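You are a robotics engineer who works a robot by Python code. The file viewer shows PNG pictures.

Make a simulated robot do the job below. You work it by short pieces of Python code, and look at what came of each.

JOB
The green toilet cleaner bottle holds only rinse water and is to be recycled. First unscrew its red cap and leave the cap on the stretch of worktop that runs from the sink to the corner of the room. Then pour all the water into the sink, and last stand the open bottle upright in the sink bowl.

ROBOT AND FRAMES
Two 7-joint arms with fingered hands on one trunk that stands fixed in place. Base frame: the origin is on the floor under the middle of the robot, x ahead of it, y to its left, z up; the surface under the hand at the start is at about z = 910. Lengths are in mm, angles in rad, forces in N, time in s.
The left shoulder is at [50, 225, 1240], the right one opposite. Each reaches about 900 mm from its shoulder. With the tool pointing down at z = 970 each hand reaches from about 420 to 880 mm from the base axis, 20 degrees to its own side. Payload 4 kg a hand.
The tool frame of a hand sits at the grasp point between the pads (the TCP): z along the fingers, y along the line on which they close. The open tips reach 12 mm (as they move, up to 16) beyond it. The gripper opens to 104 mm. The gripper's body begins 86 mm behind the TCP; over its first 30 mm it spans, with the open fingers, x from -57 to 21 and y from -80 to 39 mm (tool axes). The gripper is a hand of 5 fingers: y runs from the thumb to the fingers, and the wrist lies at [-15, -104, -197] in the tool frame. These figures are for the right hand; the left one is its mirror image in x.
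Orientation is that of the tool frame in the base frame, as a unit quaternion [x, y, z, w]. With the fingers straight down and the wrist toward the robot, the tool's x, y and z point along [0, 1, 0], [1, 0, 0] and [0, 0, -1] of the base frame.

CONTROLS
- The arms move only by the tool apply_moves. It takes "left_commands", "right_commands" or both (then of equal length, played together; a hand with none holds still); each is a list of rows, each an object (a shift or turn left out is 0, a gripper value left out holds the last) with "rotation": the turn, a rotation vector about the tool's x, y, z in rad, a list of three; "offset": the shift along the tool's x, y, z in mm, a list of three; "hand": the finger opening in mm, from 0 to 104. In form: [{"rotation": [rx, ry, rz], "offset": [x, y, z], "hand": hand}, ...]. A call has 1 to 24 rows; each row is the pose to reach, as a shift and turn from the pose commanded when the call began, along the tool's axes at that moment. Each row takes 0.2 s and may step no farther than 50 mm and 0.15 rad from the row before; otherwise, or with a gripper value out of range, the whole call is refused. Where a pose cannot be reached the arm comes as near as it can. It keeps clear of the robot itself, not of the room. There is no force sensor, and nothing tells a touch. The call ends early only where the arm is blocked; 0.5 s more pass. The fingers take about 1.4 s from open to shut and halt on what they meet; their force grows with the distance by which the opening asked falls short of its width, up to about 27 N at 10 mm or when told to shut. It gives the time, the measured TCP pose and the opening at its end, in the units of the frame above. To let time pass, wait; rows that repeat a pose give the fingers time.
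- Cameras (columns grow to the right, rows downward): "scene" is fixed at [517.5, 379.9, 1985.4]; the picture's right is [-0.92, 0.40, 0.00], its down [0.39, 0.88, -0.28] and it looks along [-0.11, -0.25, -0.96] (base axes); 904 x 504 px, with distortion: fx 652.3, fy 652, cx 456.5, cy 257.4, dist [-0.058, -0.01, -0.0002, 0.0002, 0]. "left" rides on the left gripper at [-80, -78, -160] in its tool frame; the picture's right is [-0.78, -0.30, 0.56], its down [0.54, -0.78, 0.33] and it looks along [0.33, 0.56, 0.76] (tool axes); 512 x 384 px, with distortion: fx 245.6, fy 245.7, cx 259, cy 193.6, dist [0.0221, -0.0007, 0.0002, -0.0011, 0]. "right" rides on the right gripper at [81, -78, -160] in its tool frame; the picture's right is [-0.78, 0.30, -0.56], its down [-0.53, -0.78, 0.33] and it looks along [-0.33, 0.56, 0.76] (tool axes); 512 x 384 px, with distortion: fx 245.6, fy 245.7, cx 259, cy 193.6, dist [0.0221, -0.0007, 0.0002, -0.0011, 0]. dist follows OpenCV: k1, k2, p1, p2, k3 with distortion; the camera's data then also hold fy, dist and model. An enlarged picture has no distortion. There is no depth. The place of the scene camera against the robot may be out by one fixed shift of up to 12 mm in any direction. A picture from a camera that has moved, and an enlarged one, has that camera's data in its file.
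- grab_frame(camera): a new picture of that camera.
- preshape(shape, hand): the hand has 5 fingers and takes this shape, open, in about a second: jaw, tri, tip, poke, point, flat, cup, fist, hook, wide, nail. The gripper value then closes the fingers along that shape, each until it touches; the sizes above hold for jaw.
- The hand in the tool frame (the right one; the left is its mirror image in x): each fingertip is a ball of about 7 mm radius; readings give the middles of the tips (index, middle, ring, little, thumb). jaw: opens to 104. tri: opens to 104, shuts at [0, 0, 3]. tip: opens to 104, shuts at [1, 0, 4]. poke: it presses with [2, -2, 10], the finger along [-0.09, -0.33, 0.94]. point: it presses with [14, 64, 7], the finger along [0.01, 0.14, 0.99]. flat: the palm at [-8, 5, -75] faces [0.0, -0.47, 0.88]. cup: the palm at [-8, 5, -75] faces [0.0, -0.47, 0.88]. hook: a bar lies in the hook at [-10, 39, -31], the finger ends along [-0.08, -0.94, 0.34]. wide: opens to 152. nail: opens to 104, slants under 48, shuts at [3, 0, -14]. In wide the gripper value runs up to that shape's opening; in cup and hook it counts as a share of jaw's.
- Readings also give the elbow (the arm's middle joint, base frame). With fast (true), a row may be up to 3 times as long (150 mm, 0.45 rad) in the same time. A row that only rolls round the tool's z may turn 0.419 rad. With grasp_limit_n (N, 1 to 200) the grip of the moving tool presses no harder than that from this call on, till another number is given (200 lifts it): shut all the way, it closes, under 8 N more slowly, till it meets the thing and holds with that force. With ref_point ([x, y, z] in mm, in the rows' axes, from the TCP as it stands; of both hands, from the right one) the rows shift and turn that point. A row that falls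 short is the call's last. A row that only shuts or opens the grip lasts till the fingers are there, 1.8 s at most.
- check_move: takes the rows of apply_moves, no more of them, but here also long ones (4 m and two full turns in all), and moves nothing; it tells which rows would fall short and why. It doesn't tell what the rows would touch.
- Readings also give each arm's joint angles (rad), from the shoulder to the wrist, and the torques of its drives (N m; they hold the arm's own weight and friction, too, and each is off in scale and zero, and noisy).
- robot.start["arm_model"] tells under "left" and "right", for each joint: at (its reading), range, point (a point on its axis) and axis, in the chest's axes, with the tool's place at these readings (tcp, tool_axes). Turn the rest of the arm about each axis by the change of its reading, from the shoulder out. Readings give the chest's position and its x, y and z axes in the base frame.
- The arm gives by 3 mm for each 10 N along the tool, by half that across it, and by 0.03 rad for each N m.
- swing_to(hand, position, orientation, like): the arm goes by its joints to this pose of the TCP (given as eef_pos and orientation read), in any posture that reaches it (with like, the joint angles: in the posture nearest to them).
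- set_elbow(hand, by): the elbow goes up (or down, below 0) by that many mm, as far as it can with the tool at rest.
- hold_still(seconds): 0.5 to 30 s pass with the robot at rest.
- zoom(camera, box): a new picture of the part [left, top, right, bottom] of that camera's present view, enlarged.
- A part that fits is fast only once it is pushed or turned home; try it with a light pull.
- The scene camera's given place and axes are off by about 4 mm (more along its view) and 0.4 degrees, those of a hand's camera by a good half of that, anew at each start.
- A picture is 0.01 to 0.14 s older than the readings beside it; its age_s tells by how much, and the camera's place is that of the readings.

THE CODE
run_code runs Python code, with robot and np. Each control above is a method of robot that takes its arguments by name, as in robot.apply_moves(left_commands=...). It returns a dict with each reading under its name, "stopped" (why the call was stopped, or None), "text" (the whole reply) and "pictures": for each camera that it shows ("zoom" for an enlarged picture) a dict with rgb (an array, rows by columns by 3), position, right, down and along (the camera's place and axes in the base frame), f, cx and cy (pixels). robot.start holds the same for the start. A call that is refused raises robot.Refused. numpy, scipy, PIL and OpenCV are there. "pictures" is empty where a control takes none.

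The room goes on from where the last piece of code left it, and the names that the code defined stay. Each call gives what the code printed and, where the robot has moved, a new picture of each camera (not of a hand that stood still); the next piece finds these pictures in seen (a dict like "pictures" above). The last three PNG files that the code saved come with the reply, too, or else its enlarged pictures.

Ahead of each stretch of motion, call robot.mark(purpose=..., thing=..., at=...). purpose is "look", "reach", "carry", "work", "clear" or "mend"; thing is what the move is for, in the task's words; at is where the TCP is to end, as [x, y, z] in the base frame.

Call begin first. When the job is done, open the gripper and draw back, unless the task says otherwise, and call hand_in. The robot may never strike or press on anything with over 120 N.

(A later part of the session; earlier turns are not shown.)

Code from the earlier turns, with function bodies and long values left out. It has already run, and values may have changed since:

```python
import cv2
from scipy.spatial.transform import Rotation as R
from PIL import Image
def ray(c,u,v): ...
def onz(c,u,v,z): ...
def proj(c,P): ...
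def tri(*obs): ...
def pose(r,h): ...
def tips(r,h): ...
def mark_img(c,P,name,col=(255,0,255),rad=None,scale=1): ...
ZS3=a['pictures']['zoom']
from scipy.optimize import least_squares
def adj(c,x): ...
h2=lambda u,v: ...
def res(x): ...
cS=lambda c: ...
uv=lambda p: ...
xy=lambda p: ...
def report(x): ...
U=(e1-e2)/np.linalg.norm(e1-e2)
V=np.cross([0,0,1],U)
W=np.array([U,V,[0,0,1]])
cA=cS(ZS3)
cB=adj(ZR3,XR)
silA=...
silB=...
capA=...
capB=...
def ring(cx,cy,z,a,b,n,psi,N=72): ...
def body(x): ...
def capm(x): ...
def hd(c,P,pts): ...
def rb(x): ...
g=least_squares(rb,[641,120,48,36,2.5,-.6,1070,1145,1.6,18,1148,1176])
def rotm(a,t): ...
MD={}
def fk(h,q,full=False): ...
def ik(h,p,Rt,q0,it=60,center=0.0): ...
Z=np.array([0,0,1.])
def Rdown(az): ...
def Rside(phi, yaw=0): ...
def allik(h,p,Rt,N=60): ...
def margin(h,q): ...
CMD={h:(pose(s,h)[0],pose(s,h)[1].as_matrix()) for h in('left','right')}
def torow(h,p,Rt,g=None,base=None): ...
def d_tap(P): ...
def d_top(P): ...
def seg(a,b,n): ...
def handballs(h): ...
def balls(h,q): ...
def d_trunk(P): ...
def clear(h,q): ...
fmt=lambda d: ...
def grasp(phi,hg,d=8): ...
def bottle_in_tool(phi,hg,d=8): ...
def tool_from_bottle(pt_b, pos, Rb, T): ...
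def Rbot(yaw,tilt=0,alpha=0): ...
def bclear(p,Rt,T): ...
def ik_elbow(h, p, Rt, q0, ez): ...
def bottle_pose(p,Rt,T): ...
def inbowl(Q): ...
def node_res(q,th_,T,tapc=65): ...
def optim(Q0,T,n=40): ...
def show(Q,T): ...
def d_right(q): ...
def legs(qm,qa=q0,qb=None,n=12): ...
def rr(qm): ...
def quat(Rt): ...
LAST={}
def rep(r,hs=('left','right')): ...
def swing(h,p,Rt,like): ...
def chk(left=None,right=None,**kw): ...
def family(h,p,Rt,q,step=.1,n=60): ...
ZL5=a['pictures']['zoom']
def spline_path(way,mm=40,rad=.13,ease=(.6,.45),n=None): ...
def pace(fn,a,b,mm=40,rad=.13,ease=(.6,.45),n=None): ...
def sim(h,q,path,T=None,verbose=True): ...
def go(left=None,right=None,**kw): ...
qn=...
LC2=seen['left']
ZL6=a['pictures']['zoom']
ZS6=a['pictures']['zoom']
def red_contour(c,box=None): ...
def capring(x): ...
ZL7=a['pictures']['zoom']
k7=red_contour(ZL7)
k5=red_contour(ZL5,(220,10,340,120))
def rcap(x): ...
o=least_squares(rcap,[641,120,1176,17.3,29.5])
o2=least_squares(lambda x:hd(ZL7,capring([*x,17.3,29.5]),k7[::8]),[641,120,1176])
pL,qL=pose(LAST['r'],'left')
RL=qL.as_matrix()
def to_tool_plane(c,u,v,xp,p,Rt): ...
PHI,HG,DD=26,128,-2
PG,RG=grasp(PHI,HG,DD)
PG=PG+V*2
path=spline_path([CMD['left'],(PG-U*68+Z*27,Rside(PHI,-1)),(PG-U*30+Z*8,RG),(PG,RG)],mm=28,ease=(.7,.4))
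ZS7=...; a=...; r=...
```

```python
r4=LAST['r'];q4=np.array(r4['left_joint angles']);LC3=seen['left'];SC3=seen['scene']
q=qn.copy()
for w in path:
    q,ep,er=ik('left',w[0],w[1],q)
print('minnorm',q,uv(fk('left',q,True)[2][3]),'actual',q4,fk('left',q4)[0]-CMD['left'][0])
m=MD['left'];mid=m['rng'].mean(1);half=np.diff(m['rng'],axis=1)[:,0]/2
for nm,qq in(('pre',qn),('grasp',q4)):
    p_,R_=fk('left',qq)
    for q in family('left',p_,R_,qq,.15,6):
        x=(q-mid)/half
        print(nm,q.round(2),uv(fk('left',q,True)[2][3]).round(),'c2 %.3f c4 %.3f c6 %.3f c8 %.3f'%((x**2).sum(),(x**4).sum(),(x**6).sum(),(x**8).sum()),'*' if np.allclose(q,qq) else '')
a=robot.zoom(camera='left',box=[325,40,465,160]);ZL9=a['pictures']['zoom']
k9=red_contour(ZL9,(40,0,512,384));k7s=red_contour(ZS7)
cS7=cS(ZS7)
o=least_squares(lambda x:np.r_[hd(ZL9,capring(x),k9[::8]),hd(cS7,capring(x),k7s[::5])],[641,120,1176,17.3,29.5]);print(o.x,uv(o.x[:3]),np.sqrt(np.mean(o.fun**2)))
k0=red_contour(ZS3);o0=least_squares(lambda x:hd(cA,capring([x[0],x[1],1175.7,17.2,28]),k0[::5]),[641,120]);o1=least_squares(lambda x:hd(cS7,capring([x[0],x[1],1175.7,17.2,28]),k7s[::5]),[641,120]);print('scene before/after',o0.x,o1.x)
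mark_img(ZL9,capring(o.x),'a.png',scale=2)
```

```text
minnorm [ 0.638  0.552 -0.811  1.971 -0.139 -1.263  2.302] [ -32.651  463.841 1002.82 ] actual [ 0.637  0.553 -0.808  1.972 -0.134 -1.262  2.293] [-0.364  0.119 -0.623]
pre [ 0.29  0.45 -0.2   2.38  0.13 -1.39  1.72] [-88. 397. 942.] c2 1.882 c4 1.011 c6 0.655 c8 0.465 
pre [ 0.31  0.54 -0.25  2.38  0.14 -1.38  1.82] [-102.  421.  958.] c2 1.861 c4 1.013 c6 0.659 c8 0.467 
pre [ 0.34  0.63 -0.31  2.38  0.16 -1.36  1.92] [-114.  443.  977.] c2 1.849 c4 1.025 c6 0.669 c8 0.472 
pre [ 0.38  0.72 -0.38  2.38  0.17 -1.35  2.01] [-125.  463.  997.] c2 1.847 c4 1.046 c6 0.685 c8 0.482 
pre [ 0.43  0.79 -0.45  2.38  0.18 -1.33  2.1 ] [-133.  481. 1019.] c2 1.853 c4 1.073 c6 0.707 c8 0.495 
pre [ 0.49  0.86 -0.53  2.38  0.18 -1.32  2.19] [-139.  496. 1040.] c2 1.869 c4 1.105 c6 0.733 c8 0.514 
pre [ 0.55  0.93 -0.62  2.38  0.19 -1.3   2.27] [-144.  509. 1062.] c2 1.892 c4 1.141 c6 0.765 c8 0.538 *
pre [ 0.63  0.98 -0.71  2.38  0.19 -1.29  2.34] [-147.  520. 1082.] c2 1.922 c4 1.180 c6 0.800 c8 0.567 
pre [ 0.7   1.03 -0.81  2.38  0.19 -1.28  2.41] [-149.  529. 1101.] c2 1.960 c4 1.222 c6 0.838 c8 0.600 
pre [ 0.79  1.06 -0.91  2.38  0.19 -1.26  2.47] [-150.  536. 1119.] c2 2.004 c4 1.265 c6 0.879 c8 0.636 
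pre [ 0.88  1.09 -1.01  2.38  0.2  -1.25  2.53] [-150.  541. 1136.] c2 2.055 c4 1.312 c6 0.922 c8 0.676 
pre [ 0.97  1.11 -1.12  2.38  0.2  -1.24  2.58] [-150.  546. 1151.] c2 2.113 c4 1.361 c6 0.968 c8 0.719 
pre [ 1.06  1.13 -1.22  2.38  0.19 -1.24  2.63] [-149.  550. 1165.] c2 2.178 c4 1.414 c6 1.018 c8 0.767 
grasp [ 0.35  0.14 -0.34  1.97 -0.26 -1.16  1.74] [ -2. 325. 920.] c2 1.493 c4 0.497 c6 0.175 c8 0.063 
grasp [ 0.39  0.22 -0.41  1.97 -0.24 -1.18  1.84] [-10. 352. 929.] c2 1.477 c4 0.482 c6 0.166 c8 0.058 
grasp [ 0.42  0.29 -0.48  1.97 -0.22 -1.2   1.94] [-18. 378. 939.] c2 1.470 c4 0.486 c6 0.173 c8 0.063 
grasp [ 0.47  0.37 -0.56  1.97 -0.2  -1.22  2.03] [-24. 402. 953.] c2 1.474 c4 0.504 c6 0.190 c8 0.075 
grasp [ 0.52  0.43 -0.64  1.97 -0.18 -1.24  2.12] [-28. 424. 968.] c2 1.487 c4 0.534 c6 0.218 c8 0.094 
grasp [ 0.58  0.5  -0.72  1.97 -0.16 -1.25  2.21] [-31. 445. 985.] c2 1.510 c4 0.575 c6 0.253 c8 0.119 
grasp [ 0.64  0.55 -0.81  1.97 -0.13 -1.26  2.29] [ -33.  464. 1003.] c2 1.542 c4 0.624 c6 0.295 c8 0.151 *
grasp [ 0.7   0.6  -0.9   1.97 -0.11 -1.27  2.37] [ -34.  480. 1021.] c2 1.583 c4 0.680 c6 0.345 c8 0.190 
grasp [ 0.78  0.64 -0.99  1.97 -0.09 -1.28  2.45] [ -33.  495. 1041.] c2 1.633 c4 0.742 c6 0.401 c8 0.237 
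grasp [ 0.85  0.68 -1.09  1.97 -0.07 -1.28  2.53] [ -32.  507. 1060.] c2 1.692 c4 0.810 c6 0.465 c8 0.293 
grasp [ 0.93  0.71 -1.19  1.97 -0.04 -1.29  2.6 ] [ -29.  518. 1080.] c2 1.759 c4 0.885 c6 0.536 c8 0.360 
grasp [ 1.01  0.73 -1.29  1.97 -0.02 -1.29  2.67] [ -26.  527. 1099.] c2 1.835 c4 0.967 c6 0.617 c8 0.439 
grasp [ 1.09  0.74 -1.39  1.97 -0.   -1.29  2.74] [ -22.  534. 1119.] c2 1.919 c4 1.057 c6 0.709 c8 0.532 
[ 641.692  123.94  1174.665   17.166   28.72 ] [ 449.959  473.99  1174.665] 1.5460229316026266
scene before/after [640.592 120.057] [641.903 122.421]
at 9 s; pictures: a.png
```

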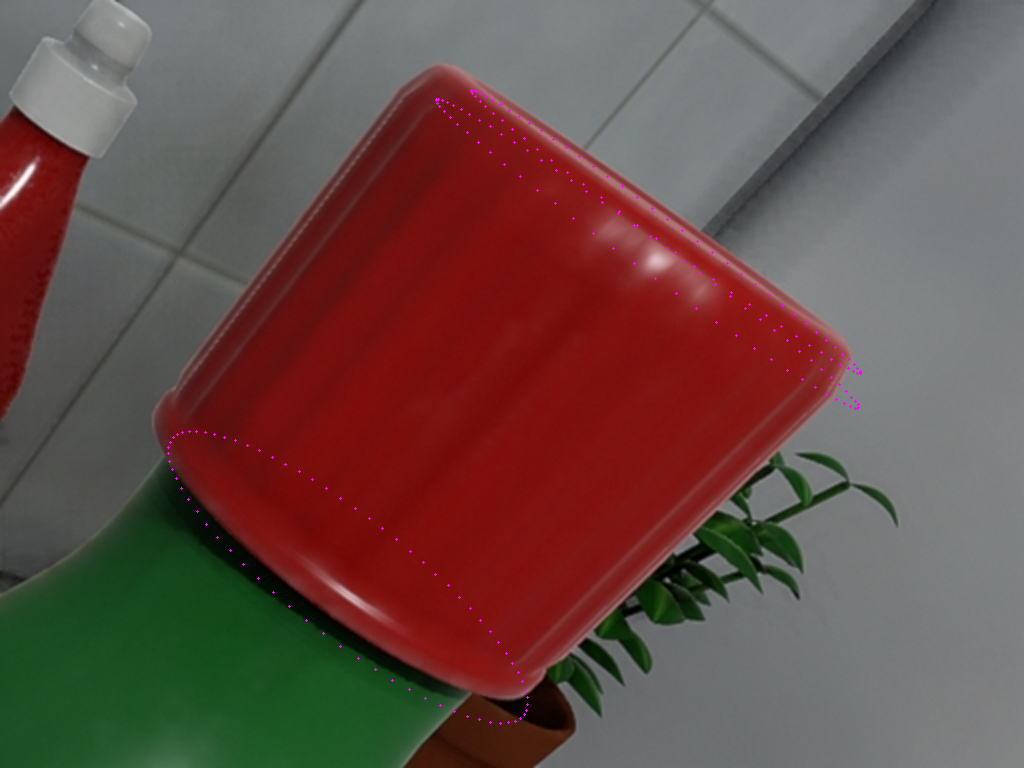

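```python
BCg=np.array([642.0,123.5,0])
def make_T(base,Rb,p,Rt): return Rt.T@(base-p),Rt.T@Rb
T=make_T(BCg+Z*910,W.T,*CMD['left']);print(T[0])
def Lhold(u_,v_,lift,yaw): return tool_from_bottle([0,0,0],xy([u_,v_,910+lift]),Rbot(yaw),T)
def two_clear(ql,qr):
    Pl,rl=balls('left',ql);Pr,rr_=balls('right',qr);D=np.linalg.norm(Pl[:,None]-Pr[None],axis=2)-rl[:,None]-rr_[None]
    i,j=np.unravel_index(D.argmin(),D.shape);return int(D.min()),int(i),int(j)
for (cu,cv,lift) in((410,340,20),(400,345,40)):
  for y0,y1 in((0,-45),):
    print('==',cu,cv,lift,y0,y1)
    pa=spline_path([CMD['left'],Lhold(449,468,14,0),Lhold(cu,cv,lift,y0)],n=6)
    q=sim('left',q4,pa,T)
    q=sim('left',q,[Lhold(cu,cv,lift,y) for y in np.linspace(y0,y1,5)[1:]],T)
```

```text
[114.358   0.15   57.522]
== 410 340 20 0 -45
[ 0.65  0.54 -0.81  2.01 -0.13 -1.31  2.28] 0 [ 447.  465. 1053.] el [ -27.  464. 1004.] [150, 96, 49, 185, 346, 10]
[ 0.64  0.51 -0.83  2.07 -0.17 -1.4   2.29] 0 [ 438.  435. 1056.] el [-22. 455. 997.] [162, 100, 38, 177, 352, 14]
[ 0.62  0.48 -0.87  2.13 -0.22 -1.48  2.29] 0 [ 429.  405. 1057.] el [-16. 445. 989.] [176, 101, 26, 169, 360, 15]
[ 0.6   0.43 -0.91  2.19 -0.28 -1.55  2.3 ] 0 [ 420.  375. 1058.] el [ -9. 433. 980.] [190, 101, 14, 152, 370, 15]
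[ 0.59  0.4  -0.95  2.22 -0.33 -1.61  2.3 ] 0 [ 413.  353. 1058.] el [ -4. 424. 974.] [198, 102, 5, 138, 379, 15]
[ 0.59  0.38 -0.97  2.24 -0.36 -1.64  2.3 ] 0 [ 408.  340. 1058.] el [  0. 417. 970.] [204, 102, 0, 130, 385, 15]
worst {'tap': 150, 'hand_top': 96, 'arm_top': 0, 'trunk': 130, 'btap': 346, 'btop': 10}
[ 0.58  0.51 -0.92  2.27 -0.17 -1.42  2.25] 0 [ 408.  340. 1058.] el [-33. 447. 986.] [185, 102, 25, 145, 383, 15]
[ 0.6   0.65 -0.89  2.27  0.04 -1.17  2.18] 0 [ 408.  340. 1058.] el [ -64.  475. 1009.] [162, 102, 59, 167, 384, 15]
[ 0.65  0.76 -0.89  2.22  0.26 -0.91  2.07] 0 [ 409.  341. 1058.] el [ -86.  499. 1038.] [138, 102, 82, 196, 384, 15]
[ 0.76  0.86 -0.97  2.13  0.55 -0.66  1.88] 0 [ 409.  341. 1058.] el [ -96.  521. 1074.] [110, 102, 110, 229, 384, 15]
worst {'tap': 110, 'hand_top': 102, 'arm_top': 25, 'trunk': 145, 'btap': 383, 'btop': 15}
== 400 345 40 0 -45
[ 0.66  0.54 -0.8   2.01 -0.12 -1.32  2.28] 0 [ 447.  465. 1054.] el [ -26.  464. 1005.] [150, 98, 50, 185, 346, 12]
[ 0.66  0.51 -0.82  2.09 -0.15 -1.41  2.27] 0 [ 437.  438. 1067.] el [ -19.  459. 1001.] [157, 111, 44, 180, 349, 25]
[ 0.65  0.48 -0.85  2.16 -0.19 -1.51  2.27] 0 [ 426.  409. 1074.] el [-13. 451. 995.] [168, 118, 35, 173, 354, 31]
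[ 0.64  0.45 -0.89  2.22 -0.24 -1.59  2.27] 0 [ 413.  379. 1077.] el [ -6. 441. 988.] [179, 121, 24, 156, 361, 34]
[ 0.63  0.42 -0.93  2.26 -0.28 -1.65  2.27] 0 [ 404.  358. 1078.] el [ -1. 432. 982.] [186, 121, 15, 142, 368, 35]
[ 0.62  0.4  -0.95  2.29 -0.31 -1.69  2.27] 0 [ 398.  345. 1078.] el [  3. 427. 979.] [192, 122, 10, 134, 373, 35]
worst {'tap': 150, 'hand_top': 98, 'arm_top': 10, 'trunk': 134, 'btap': 346, 'btop': 12}
[ 0.61  0.53 -0.89  2.32 -0.12 -1.46  2.23] 0 [ 398.  345. 1078.] el [-33. 454. 993.] [176, 122, 35, 146, 372, 35]
[ 0.62  0.67 -0.84  2.31  0.1  -1.21  2.16] 0 [ 398.  345. 1078.] el [ -66.  480. 1015.] [156, 122, 68, 168, 373, 35]
[ 0.66  0.79 -0.84  2.26  0.33 -0.95  2.04] 0 [ 399.  346. 1078.] el [ -91.  503. 1044.] [134, 122, 84, 197, 373, 35]
[ 0.75  0.88 -0.9   2.17  0.63 -0.7   1.83] 0 [ 399.  346. 1078.] el [-104.  523. 1078.] [110, 122, 112, 229, 372, 35]
worst {'tap': 110, 'hand_top': 122, 'arm_top': 35, 'trunk': 146, 'btap': 372, 'btop': 35}
at 9 s; pictures: none, as the robot has not moved
```

```python
CU,CV,LIFT=402,345,35
Y0,Y1=-15,-55
pa=spline_path([CMD['left'],Lhold(449,468,16,-1),Lhold(CU,CV,LIFT,Y0)],n=6)
ql=sim('left',q4,pa,T)
CAPZ=1175.5+LIFT
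cc=xy([CU,CV,0])
for a0,a1 in((-100,165),(-105,170),(-110,175)):
    n=12
    L=[Lhold(CU,CV,LIFT,Y0)]*3+[Lhold(CU,CV,LIFT,y) for y in np.linspace(Y0,Y1,n+1)[1:]]
    Rr=[(cc+Z*(CAPZ+90),Rdown(-40)),(cc+Z*(CAPZ+30),Rdown(a0)),(cc+Z*(CAPZ-10),Rdown(a0))]+[(cc+Z*(CAPZ-10),Rdown(a)) for a in np.linspace(a0,a1,n+1)[1:]]
    chk(left=L,right=Rr)
```

```text
[ 0.66  0.56 -0.8   2.01 -0.1  -1.29  2.27] 0 [ 447.  466. 1055.] el [ -30.  467. 1007.] [147, 99, 54, 188, 346, 12]
[ 0.65  0.57 -0.81  2.09 -0.07 -1.31  2.25] 0 [ 438.  438. 1066.] el [ -34.  469. 1008.] [149, 109, 55, 190, 349, 23]
[ 0.64  0.58 -0.82  2.17 -0.05 -1.33  2.23] 0 [ 426.  409. 1070.] el [ -39.  468. 1006.] [154, 114, 53, 187, 355, 28]
[ 0.62  0.58 -0.84  2.24 -0.05 -1.35  2.22] 0 [ 415.  380. 1072.] el [ -43.  466. 1003.] [161, 116, 49, 173, 362, 30]
[ 0.61  0.58 -0.86  2.28 -0.05 -1.36  2.22] 0 [ 406.  358. 1073.] el [ -45.  464. 1000.] [167, 117, 45, 160, 369, 30]
[ 0.6   0.57 -0.88  2.31 -0.06 -1.37  2.21] 0 [ 400.  345. 1073.] el [-46. 462. 998.] [171, 117, 43, 152, 374, 30]
worst {'tap': 147, 'hand_top': 99, 'arm_top': 43, 'trunk': 152, 'btap': 346, 'btop': 12}
right hand would fall short: row 2, 3 (row 2: the arm would meet the robot's body; short by 12.0 mm and 0.209 rad; another posture of the arm reaches the last pose)
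right hand would fall short: row 2, 3 (row 2: the arm would meet the robot's body; short by 17.0 mm and 0.314 rad; another posture of the arm reaches the last pose)
right hand would fall short: row 2, 3, 4, 15 (row 2: the arm would meet the robot's body; short by 21.0 mm and 0.419 rad; no clear posture reaches the last pose from here; it does with the tool turned by [-0.017, -0.262, 0.0] rad about the base axes)
at 9 s; pictures: scene
```

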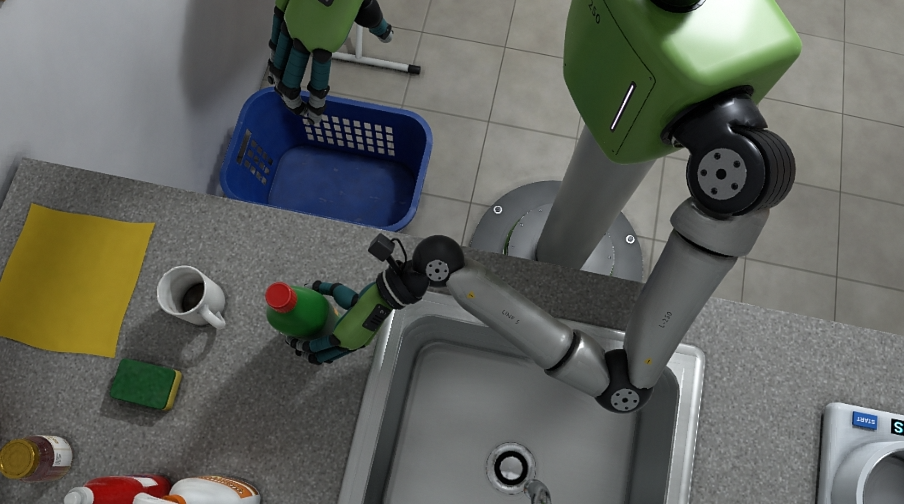

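```python
def right_in(cc,capz,a0,n,top=45):
    p0,R0_=CMD['right'];az0=np.degrees(np.arctan2(R0_[1,1],R0_[0,1]));p1=cc+Z*(capz+top)
    def fn(t):
        sxy=np.sin(min(1,t/.85)*np.pi/2)
        p=p0+(p1-p0)*np.array([sxy,sxy,t]);return p,Rdown(az0+(a0-az0)*t)
    return pace(fn,0,1,45,.145,(.7,.6),n)
for CU,CV,LIFT in((402,345,35),(410,335,25),(415,320,25),(400,320,30)):
  CAPZ=1175.5+LIFT;cc=xy([CU,CV,0])
  for a0 in(-85,-92,-100):
    Rr=right_in(cc,CAPZ,a0,None);n=len(Rr)
    Rr=Rr+[(cc+Z*(CAPZ-10),Rdown(a0))]+[(cc+Z*(CAPZ-10),Rdown(a)) for a in(-30,40,110,160,170,180)]
    L=spline_path([CMD['left'],Lhold(449,468,16,-1),Lhold(CU,CV,LIFT,Y0)],n=n)+[Lhold(CU,CV,LIFT,y) for y in np.linspace(Y0,Y1,7)]
    print(CU,CV,LIFT,a0,n,end=' ')
    if len(Rr)<=24: chk(left=L,right=Rr)
    else: chk(left=L[1:],right=Rr[1:])
```

```text
402 345 35 -85 15 right hand would fall short: row 22 (row 22: joint 5, 6 at its end (1 is at the shoulder); short by 1.0 mm and 0.157 rad; no clear posture reaches the last pose from here; it does with the tool turned by [0.0, -0.262, 0.0] rad about the base axes)
402 345 35 -92 16 right hand would fall short: row 16, 23 (row 16: the arm would meet the robot's body; short by 7.0 mm and 0.105 rad; no clear posture reaches the last pose from here; it does with the tool turned by [0.0, -0.262, 0.0] rad about the base axes)
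402 345 35 -100 17 right hand would fall short: row 15, 16, 17, 18, 24 (row 15: the arm would meet the robot's body; short by 6.0 mm and 0.087 rad; no clear posture reaches the last pose from here; it does with the tool turned by [0.0, -0.262, 0.0] rad about the base axes)
410 335 25 -85 15 right hand would fall short: row 22 (row 22: joint 5, 6 at its end (1 is at the shoulder); short by 1.0 mm and 0.087 rad; no clear posture reaches the last pose from here; it does with the tool turned by [0.0, -0.262, 0.0] rad about the base axes)
410 335 25 -92 16 right hand would fall short: row 23 (row 23: joint 5, 6 at its end (1 is at the shoulder); short by 1.0 mm and 0.087 rad; no clear posture reaches the last pose from here; it does with the tool turned by [0.0, -0.262, 0.0] rad about the base axes)
410 335 25 -100 17 right hand would fall short: row 16, 17, 24 (row 16: the arm would meet the robot's body; short by 4.0 mm and 0.07 rad; no clear posture reaches the last pose from here; it does with the tool turned by [0.0, -0.262, 0.0] rad about the base axes)
415 320 25 -85 15 every row is in reach
415 320 25 -92 16 every row is in reach
415 320 25 -100 17 every row is in reach
400 320 30 -85 15 every row is in reach
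400 320 30 -92 16 every row is in reach
400 320 30 -100 17 every row is in reach
at 9 s; pictures: scene
```

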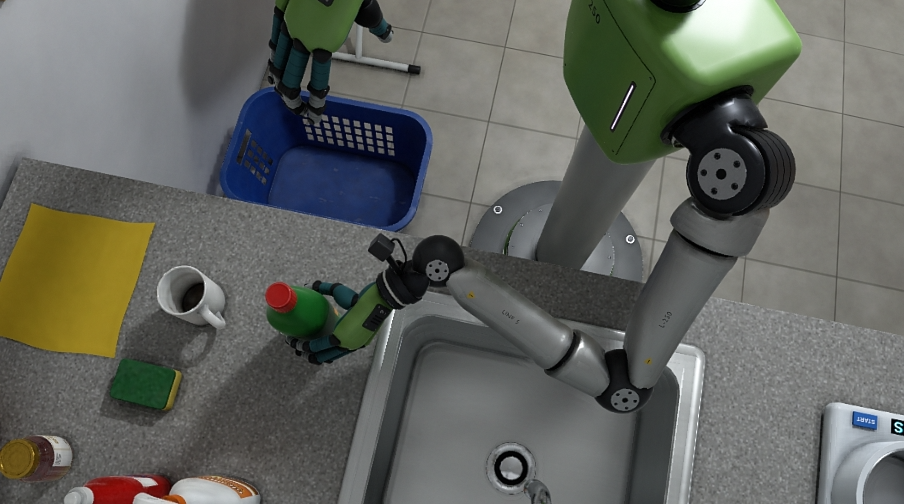

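```python
CU,CV,LIFT=413,324,26;A0,A1=-95,172;Y0,Y1=-17,-62
CAPZ=1175.5+LIFT;cc=xy([CU,CV,0])
Rr=right_in(cc,CAPZ,A0,None,top=40);n=len(Rr)
nl=9
L=spline_path([CMD['left'],Lhold(449,468,16,-1),Lhold(CU,CV,LIFT,Y0)],n=nl);L=L+[L[-1]]*(n-nl)
ql=sim('left',q4,L,T,False)
qr=MD['right']['at'].copy();qq=q4.copy();cl=[]
for a,b in zip(L,Rr):
    qq=ik('left',*a,qq)[0];qr=ik('right',*b,qr)[0];cl.append(two_clear(qq,qr)[0])
print(cl,[int(w[0][2]) for w in Rr])
r=chk(left=L+[Lhold(CU,CV,LIFT,y) for y in np.linspace(Y0,Y1,6)],right=Rr+[(cc+Z*(CAPZ-10),Rdown(a)) for a in(A0,-30,40,110,160,A1)])
if 'every row' in r['text']:
    robot.mark(purpose='reach',thing='red cap',at=[float(x) for x in cc+Z*(CAPZ-10)])
    r=robot.preshape(shape='tri',hand='right');print(r['right_fingertips'],r['stopped'])
    r=go(left=L,right=[(w[0],w[1],np.interp(i,[0,n-4],[104,66])) for i,w in enumerate(Rr)])
    print(r['right_fingertips'],r['left_fingertips'])
```

```text
worst {'tap': 148, 'hand_top': 94, 'arm_top': 32, 'trunk': 148, 'btap': 345, 'btop': 8}
[173, 160, 154, 133, 114, 101, 94, 92, 93, 92, 92, 94, 96, 99, 102, 95] [1384, 1374, 1364, 1354, 1344, 1334, 1324, 1314, 1305, 1295, 1285, 1275, 1265, 1255, 1247, 1241]
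every row is in reach
[[7.8, 57.4, 2.7], [-9.0, 59.2, 4.8], [-26.1, -7.1, -49.7], [-36.5, -9.0, -56.5], [-0.3, -59.2, 2.4]] None
t 13.3 stopped None
left pos [ 522.1   24.1 1062.8] uv [ 410.7  323.2 1062.8] err [-1.2 -0.5 -1.2] [ 0.001 -0.004 -0.002] grip 59.3 q [0.595, 0.532, -0.918, 2.285, -0.094, -1.344, 2.206] elbow uv [-34. 451. 990.] tau [12.26, 3.2, 5.87, 4.8, -0.95, 1.0, 0.15]
right pos [ 524.2   24.1 1243.3] uv [ 412.4  324.4 1243.3] err [-0.2  0.7  1.8] [-0.    -0.004 -0.007] grip 65.4 q [2.299, -0.234, -2.176, 0.979, 2.222, -2.014, 2.522] elbow uv [ 327.   74. 1454.] tau [15.82, 5.95, 3.62, -3.91, -0.54, -0.77, 0.14]
TEXT: ["left joints allow a turn about the tool's z of: [5.934, -1.396]", "right joints allow a turn about the tool's z of: [0.0, -4.363]"]
[[7.1, 40.2, 3.8], [-9.1, 39.8, 4.3], [-25.0, -6.6, -55.9], [-35.3, -7.9, -61.9], [-0.4, -41.4, 2.8]] [[-5.8, 37.0, 4.3], [11.1, 37.8, 3.5], [26.8, 37.2, -0.4], [41.6, 33.7, -12.2], [0.6, -39.7, 2.9]]
at 13 s; pictures: scene, right, left
```

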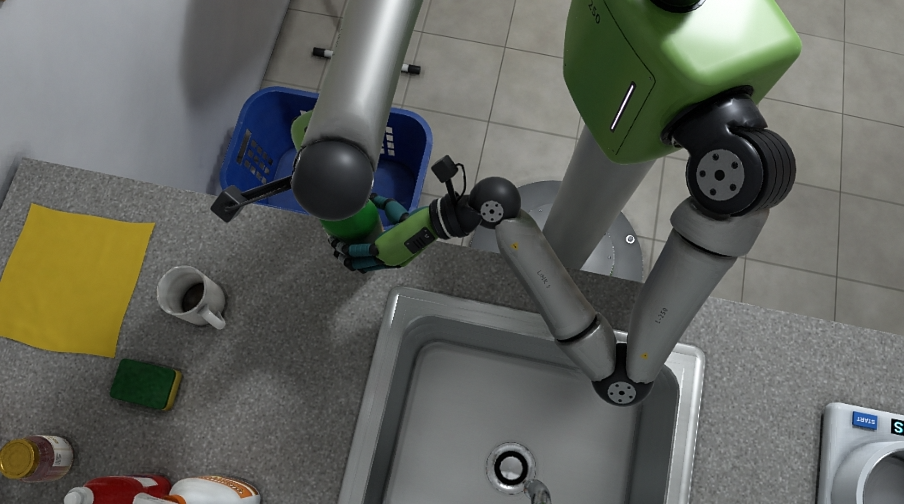

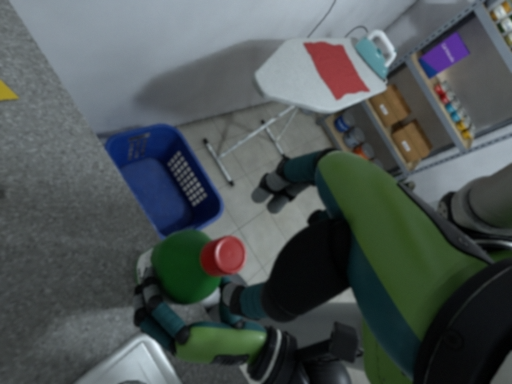

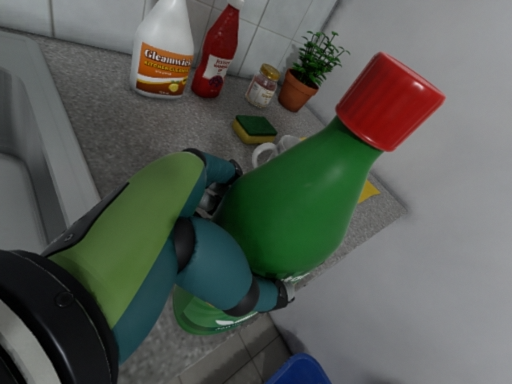

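```python
r5=LAST['r'];LC4=seen['left'];RC4=seen['right']
a=robot.zoom(camera='left',box=[325,40,465,160]);ZL10=a['pictures']['zoom']
a=robot.zoom(camera='right',box=[180,222,266,286]);ZR10=a['pictures']['zoom']
a=robot.zoom(camera='right',box=[120,205,280,325]);ZR11=a['pictures']['zoom']
def red_contour(c,box=None,k=1.45):
    im=cv2.GaussianBlur(c['rgb'],(0,0),1).astype(float);m=((im[...,0]>k*im[...,1]+6)&(im[...,0]>k*im[...,2])).astype(np.uint8)
    m=cv2.morphologyEx(m,cv2.MORPH_CLOSE,np.ones((5,5),np.uint8))
    if box is not None:
        mm_=np.zeros_like(m);mm_[box[1]:box[3],box[0]:box[2]]=1;m*=mm_
    cs,_=cv2.findContours(m,cv2.RETR_EXTERNAL,cv2.CHAIN_APPROX_NONE);cc_=max(cs,key=cv2.contourArea)
    return cc_[:,0].astype(float)
def capgeo(top,ax=(0,0),r0=17.7,r1=17.0,H=28.5):
    P=np.vstack([ring(0,0,-H,r0-.6,r0-.6,2,0),ring(0,0,-H+1,r0,r0,2,0),ring(0,0,-1.8,r1,r1,2,0),ring(0,0,0,r1-1.4,r1-1.4,2,0)])
    return np.array(top)+P@R.from_rotvec([ax[0],ax[1],0]).as_matrix().T
kl=red_contour(ZL10);kr=red_contour(ZR10)
o=least_squares(lambda x:np.r_[hd(ZL10,capgeo(x[:3],x[3:5],*x[5:]),kl[::8]),hd(ZR10,capgeo(x[:3],x[3:5],*x[5:]),kr[::5])],[*cc[:2],CAPZ,0,0,17.7,17,28.5]);print(o.x,np.sqrt(np.mean(o.fun**2)),'expected',cc,CAPZ)
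for nm,c_,k_ in(('L',ZL10,kl),('R',ZR10,kr)):
    o1=least_squares(lambda x:hd(c_,capgeo([x[0],x[1],o.x[2]],(0,0),*o.x[5:]),k_[::5]),cc[:2]);print(nm,o1.x,np.sqrt(np.mean(o1.fun**2)))
pR,qR=pose(r5,'right');print('in right tool',qR.as_matrix().T@(o.x[:3]-pR))
mark_img(ZL10,capgeo(o.x[:3],o.x[3:5],*o.x[5:]),'a.png',scale=1.5);mark_img(ZR10,capgeo(o.x[:3],o.x[3:5],*o.x[5:]),'b.png',scale=1.5)
gx=g.x.copy();gx[0:2]=o.x[:2];gx[5]+=np.radians(Y0);gx[3]=34.5
mark_img(ZR11,body(gx)[::2]+Z*LIFT,'c.png',scale=2)
CAPFIT=o.x.copy()
```

```text
[ 520.377   26.701 1199.691   -0.01    -0.031   18.12    16.894   27.508] 0.4895546641105838 expected [524.401  23.412   0.   ] 1201.5
L [520.808  25.939] 0.402745850948659
R [520.97   26.975] 0.422174021937773
in right tool [-4.224 -2.222 43.593]
at 13 s; pictures: a.png, b.png, c.png
```

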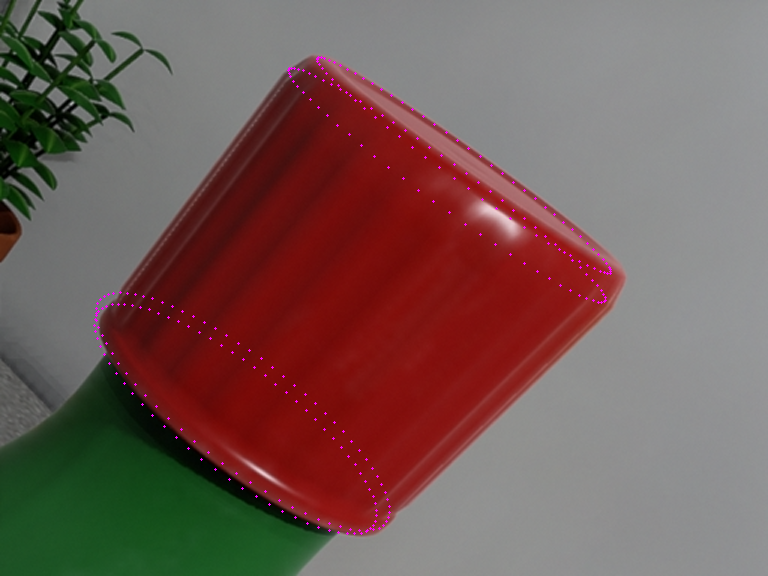

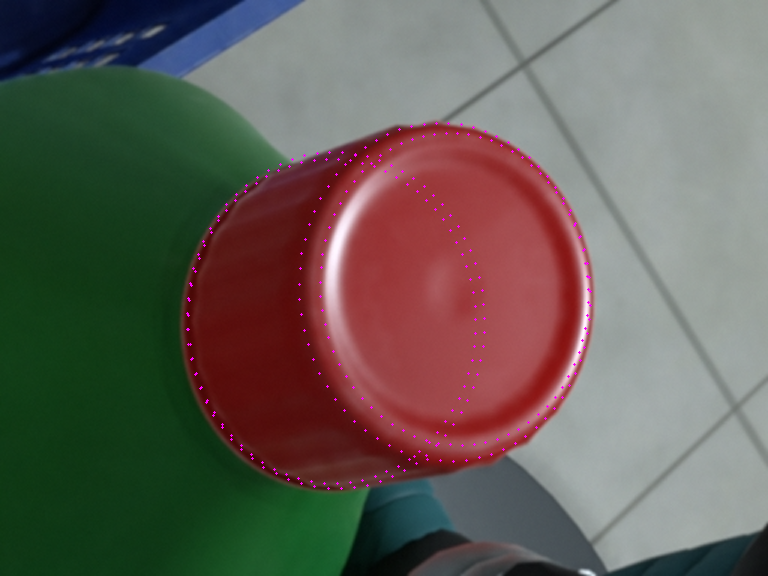

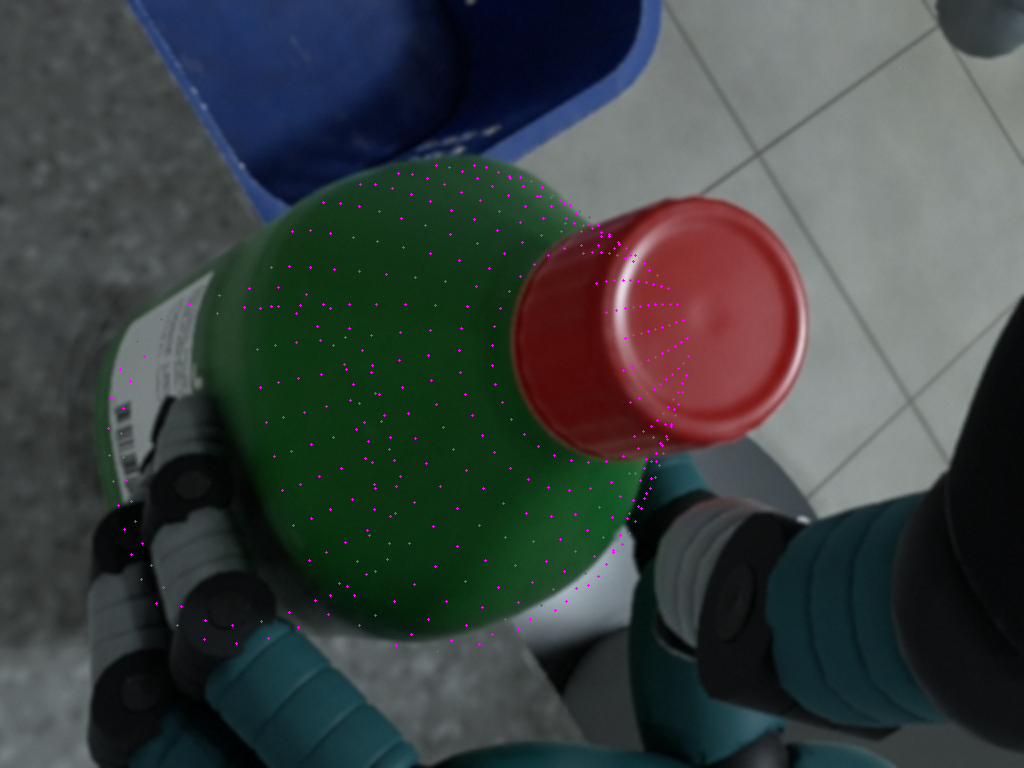

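```python
a=robot.zoom(camera='left',box=[160,40,460,345]);ZL11=a['pictures']['zoom']
def green_mask(c):
    im=cv2.GaussianBlur(c['rgb'],(0,0),.8).astype(float)
    return ((im[...,1]>1.5*im[...,0]+2)&(im[...,1]>1.35*im[...,2]+2)).astype(np.uint8)
sR=np.array([h2(*p) for p in [(590,223),(545,185),(500,162),(455,155),(400,160),(345,177),(295,205),(265,228),(215,268),(165,300),(130,322),(108,355),(98,400),(97,450),(105,495),(330,622),(375,635),(420,638),(470,630),(520,610),(570,582),(610,545),(638,500)]])
Image.fromarray(cv2.resize(ZL11['rgb'],None,fx=2,fy=2,interpolation=cv2.INTER_CUBIC)).save('a.png')
```

```text
at 13 s; pictures: a.png
```

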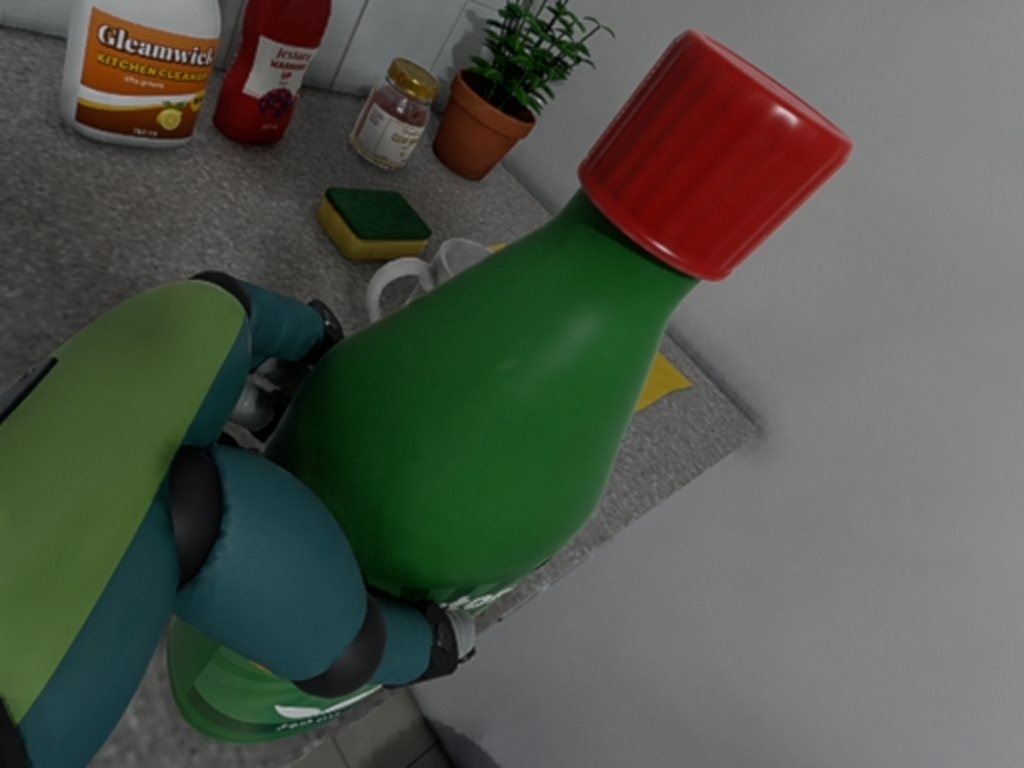

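```python
sL=np.array([h2(*p) for p in [(480,262),(420,297),(370,326),(335,348),(305,385),(270,442),(170,630),(168,670),(178,705),(200,732),(235,743),(280,739),(325,724),(375,692),(490,606),(545,562),(580,528),(603,488),(622,440),(645,385)]])
def bodym(sh):
    a,b,n,h1,h2_,k=sh
    return body([0,0,a,b,n,0,h1,h2_,k,17,0,0])-Z*910
def place(P,x):  # x: cap top xyz, tilt rx ry, yaw
    Rb=R.from_rotvec([x[3],x[4],0]).as_matrix()@rotm(Z,x[5]);return x[:3]+(P-Z*265.5)@Rb.T
def rfit(x):
    B=bodym(x[6:]);x0=np.array([641.1,121.0,1175.5,0,0,g.x[5]]);C=capgeo([0,0,265.5],(0,0),18.1,16.9,27.5)
    x0[:2]=g.x[:2]
    return np.r_[hd(ZL11,place(B,x),sL),hd(ZR11,place(B,x),sR),hd(ZL10,place(C,x),kl[::20]),hd(ZR10,place(C,x),kr[::14]),hd(cA,place(B,x0),silA)*.6,hd(cB,place(B,x0),silB)*.6]
o=least_squares(rfit,np.r_[CAPFIT[:5],g.x[5]+np.radians(Y0),44.3,35,2.6,1069,1133,1.3]);print(o.x,np.degrees(o.x[5]),np.sqrt(np.mean(o.fun**2)))
BF=o.x.copy();SH=BF[6:]
mark_img(ZL11,place(bodym(SH),BF)[::2],'a.png',scale=2);mark_img(ZR11,place(bodym(SH),BF)[::2],'b.png',scale=2)
```

```text
[ 520.596   26.783 1199.718   -0.019   -0.012   -0.893   43.968   35.984    2.498 1071.025 1131.474    1.194] -51.15180814025125 0.4593596115246734
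at 13 s; pictures: a.png, b.png
```

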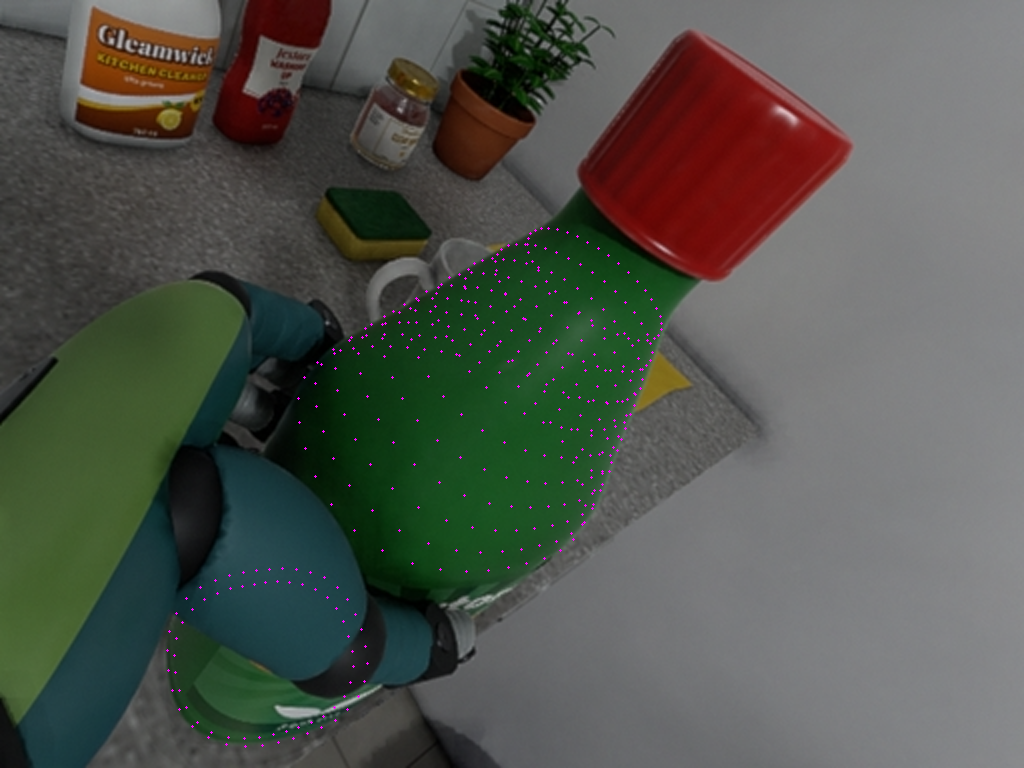

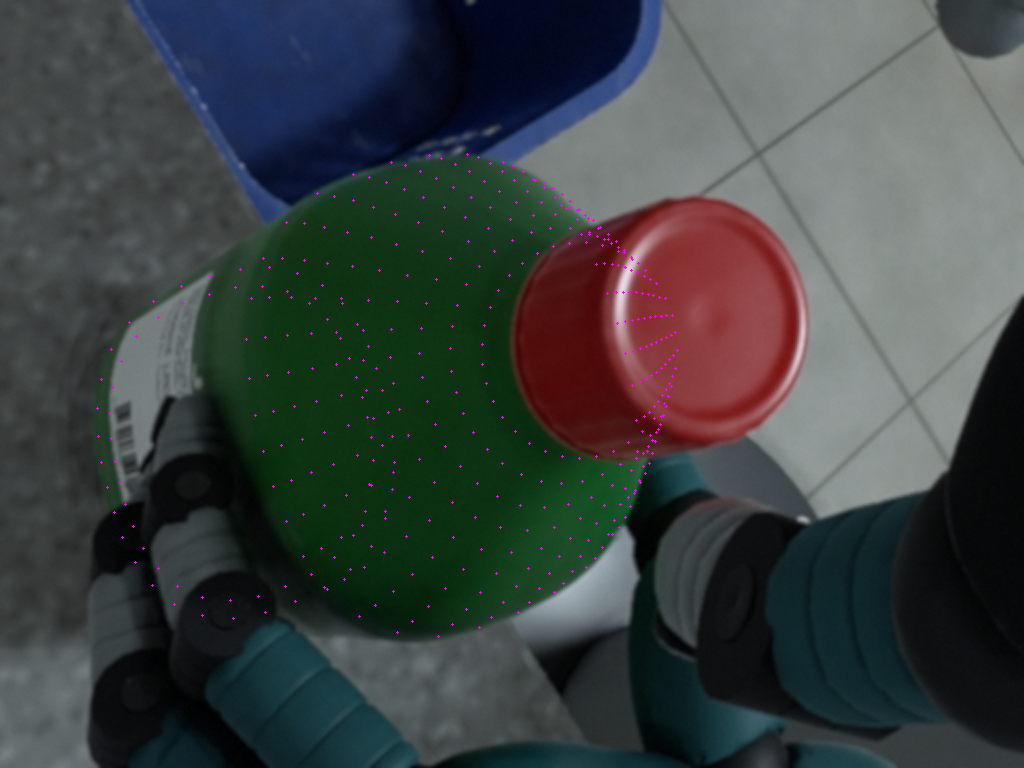

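```python
Rb=R.from_rotvec([BF[3],BF[4],0]).as_matrix()@rotm(Z,BF[5])
T=make_T(BF[:3]-Rb[:,2]*265.5,Rb,*CMD['left']);print(T[0])
CT=BF[:3].copy()
Y0=np.degrees(BF[5])-np.degrees(np.arctan2(U[1],U[0]));print(Y0)
def Lcap(yaw): return tool_from_bottle([0,0,265.5],CT,Rbot(yaw),T)
AX=np.array([-0.7,0.5,0])
def Rcap(az,dz=0):
    Rt=Rdown(az);return CT+Z*(dz-11.5)-Rt@AX,Rt
def lerp(a,b,t): return a[0]+(b[0]-a[0])*t,R.from_rotvec(R.from_matrix(b[1]@a[1].T).as_rotvec()*t).as_matrix()@a[1]
Rr=[Rcap(A0,40),Rcap(A0,22),Rcap(A0,8),Rcap(A0,0)]
L=[lerp(CMD['left'],Lcap(Y0),.5)]+[Lcap(Y0)]*3
r=chk(left=L+[Lcap(y) for y in np.linspace(Y0,Y1,6)],right=Rr+[Rcap(a) for a in(A0,-30,40,110,160,A1)])
if 'every row' in r['text']:
    r=go(left=L+[L[-1]],right=Rr+[(*Rr[-1],0)])
    print(r['right_fingertips'],r['left_fingertips'])
    a=robot.zoom(camera='left',box=[310,0,490,170]);ZL12=a['pictures']['zoom']
    a=robot.zoom(camera='right',box=[190,160,330,300]);ZR12=a['pictures']['zoom']
```

```text
[115.468  -1.277  59.158]
-15.593758022247428
right hand would fall short: row 8, 9, 10 (row 8: the arm would meet the robot's body; short by 1.0 mm and 2.321 rad; another posture of the arm reaches the last pose)
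at 13 s; pictures: scene
```

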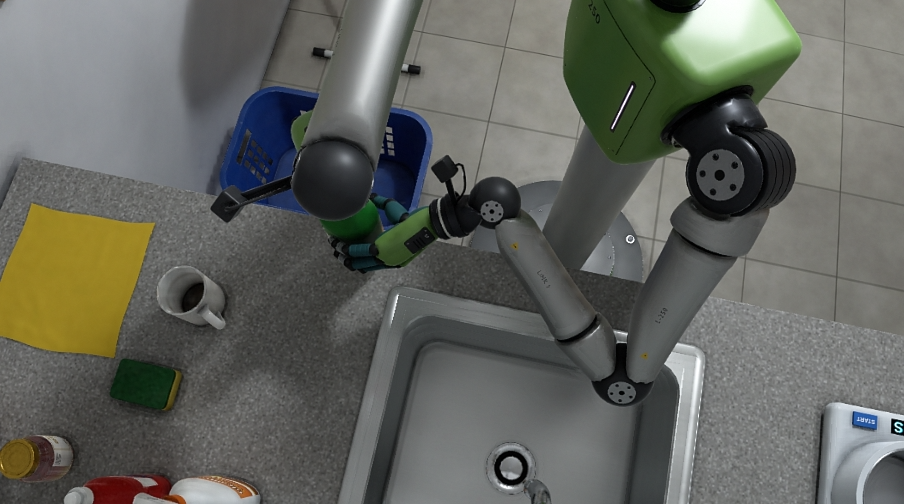

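```python
def torows(h,path):
    rows=[];prev=np.zeros(3)
    for w in path:
        r_=torow(h,*w);rv=np.array(r_['rotation']);a_=np.linalg.norm(rv)
        if a_>1e-6:
            rv=min([rv*(1+2*np.pi*k/a_) for k in(0,-1,1)],key=lambda x:np.linalg.norm(x-prev))
        r_['rotation']=[float(x) for x in rv];prev=rv;rows.append(r_)
    return rows
def chk(left=None,right=None,**kw):
    k={}
    if left: k['left_commands']=torows('left',left)
    if right: k['right_commands']=torows('right',right)
    r=robot.check_move(**k,**kw);print(' | '.join(l for l in r['text'].split('\n') if 'fingertips' not in l));return r
def go(left=None,right=None,**kw):
    k={}
    if left: k['left_commands']=torows('left',left)
    if right: k['right_commands']=torows('right',right)
    r=robot.apply_moves(**k,**kw)
    if left: CMD['left']=(np.array(left[-1][0],float),left[-1][1].copy())
    if right: CMD['right']=(np.array(right[-1][0],float),right[-1][1].copy())
    rep(r,[h for h,x in(('left',left),('right',right)) if x])
    extra=[l for l in r['text'].split('\n') if not l.startswith(('left_','right_','time_s','chest'))]
    if extra: print('TEXT:',extra)
    return r
r=chk(left=L+[Lcap(y) for y in np.linspace(Y0,Y1,6)],right=Rr+[Rcap(a) for a in(A0,-30,40,110,160,A1)])
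if 'every row' in r['text']:
    r=go(left=L+[L[-1]],right=Rr+[(*Rr[-1],0)])
    print(r['right_fingertips'],r['left_fingertips'])
    a=robot.zoom(camera='left',box=[310,0,490,170]);ZL12=a['pictures']['zoom']
    a=robot.zoom(camera='right',box=[190,160,330,300]);ZR12=a['pictures']['zoom']
```

```text
every row is in reach
t 16.3 stopped None
left pos [ 522.7   26.9 1064.1] uv [ 409.6  325.8 1064.1] err [ 1.  -0.2  0.1] [-0.006 -0.008 -0.002] grip 59.2 q [0.604, 0.534, -0.915, 2.29, -0.075, -1.363, 2.194] elbow uv [-39. 456. 990.] tau [12.4, 3.3, 5.62, 4.76, -0.89, 0.9, 0.11]
right pos [ 520.7   27.  1190. ] uv [ 407.9  324.8 1190. ] err [-0.6 -0.2  1.8] [-0.    -0.002 -0.003] grip 28.3 q [2.162, -0.18, -2.044, 1.075, 2.079, -2.002, 2.667] elbow uv [ 357.   79. 1424.] tau [16.67, 4.69, 4.91, -3.25, -0.39, -0.74, 0.15]
TEXT: ["left joints allow a turn about the tool's z of: [5.934, -1.222]", "right joints allow a turn about the tool's z of: [0.349, -4.538]"]
[[9.0, 19.2, 3.9], [-8.5, 18.4, 4.4], [-25.7, -7.0, -56.2], [-35.4, -7.3, -64.2], [0.3, -23.5, 3.0]] [[-5.8, 37.0, 4.3], [11.1, 37.8, 3.5], [26.8, 37.2, -0.4], [41.6, 33.7, -12.2], [0.2, -39.8, 2.8]]
at 16 s; pictures: scene, right, 071_zoom.png, 072_zoom.png
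```

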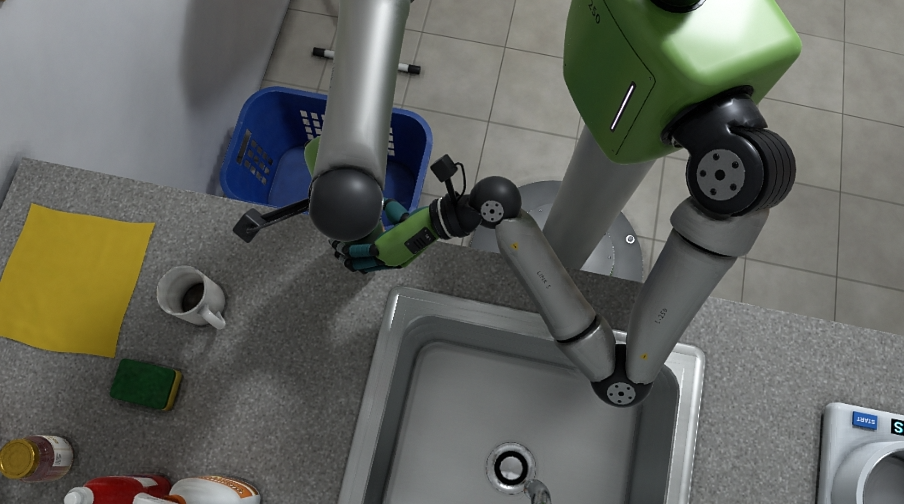

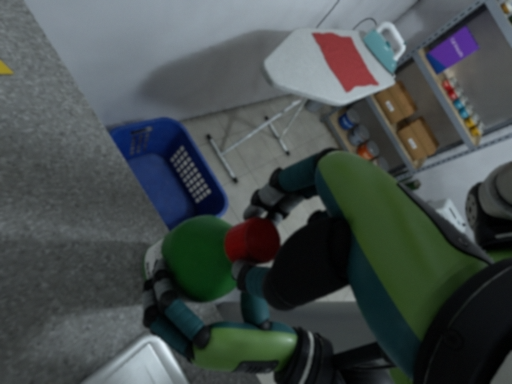

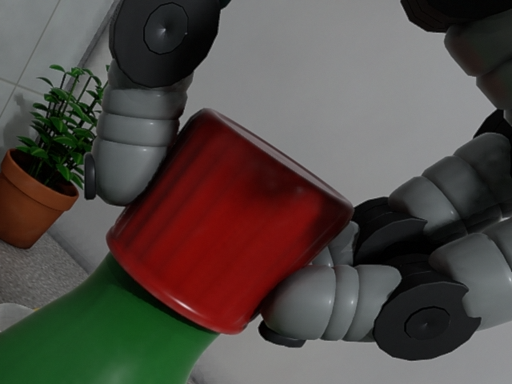

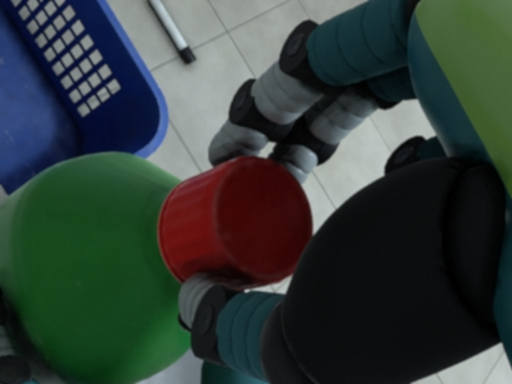

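```python
AX2=np.array([0.1,-1.1,0]);CTR=CMD['right'][0]+CMD['right'][1]@AX2
def Rtw(az,dz=0):
    Rt=Rdown(az);return CTR+Z*dz-Rt@AX2,Rt
w=np.r_[.3,.55,.8,np.ones(17),.8,.5];fr=np.cumsum(w)/w.sum();print(np.radians(A1-A0)/w.sum())
Rr=[Rtw(A0+(A1-A0)*t,3.0*t) for t in fr];L=[Lcap(Y0+(Y1-Y0)*t) for t in fr]
r=chk(left=L,right=Rr)
if 'every row' in r['text']:
    robot.mark(purpose='work',thing='red cap',at=[float(x) for x in Rr[-1][0]])
    try:
        r=go(left=L,right=Rr)
        print(r['right_fingertips'],r['left_fingertips'])
        a=robot.zoom(camera='left',box=[310,0,490,170]);ZL13=a['pictures']['zoom']
        a=robot.zoom(camera='right',box=[190,160,330,300]);ZR13=a['pictures']['zoom']
    except robot.Refused as e: print('refused',e)
```

```text
0.2335854186879629
every row is in reach
t 21.2 stopped None
left pos [ 522.7   27.2 1064.4] uv [ 409.4  326.1 1064.4] err [1.1 0.9 0.4] [-0.004 -0.001  0.004] grip 57.5 q [1.042, 0.911, -1.22, 1.974, 1.302, -0.421, 1.213] elbow uv [ -80.  545. 1131.] tau [14.63, 4.14, 9.53, 2.08, 0.18, 1.49, 0.19]
right pos [ 521.2   29.  1193. ] uv [ 407.1  326.7 1193. ] err [0.7 0.4 1.8] [0.002 0.001 0.002] grip 21.6 q [1.922, -0.052, -1.824, 0.749, 2.562, -2.018, -2.079] elbow uv [ 419.   67. 1355.] tau [19.14, 2.45, 5.92, -1.47, 0.59, -0.43, 0.24]
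TEXT: ["left joints allow a turn about the tool's z of: [0.0, -2.967]", "right joints allow a turn about the tool's z of: [3.491, 0.0]"]
[[10.5, 17.7, 4.1], [-8.5, 18.4, 4.4], [-25.2, -4.8, -64.1], [-37.1, -5.9, -70.7], [0.3, -23.5, 3.0]] [[-4.8, 36.5, 3.9], [11.1, 37.8, 3.5], [27.9, 36.5, -0.1], [41.6, 33.7, -12.2], [1.4, -40.0, 3.6]]
at 21 s; pictures: scene, right, left, 076_zoom.png, 077_zoom.png
```

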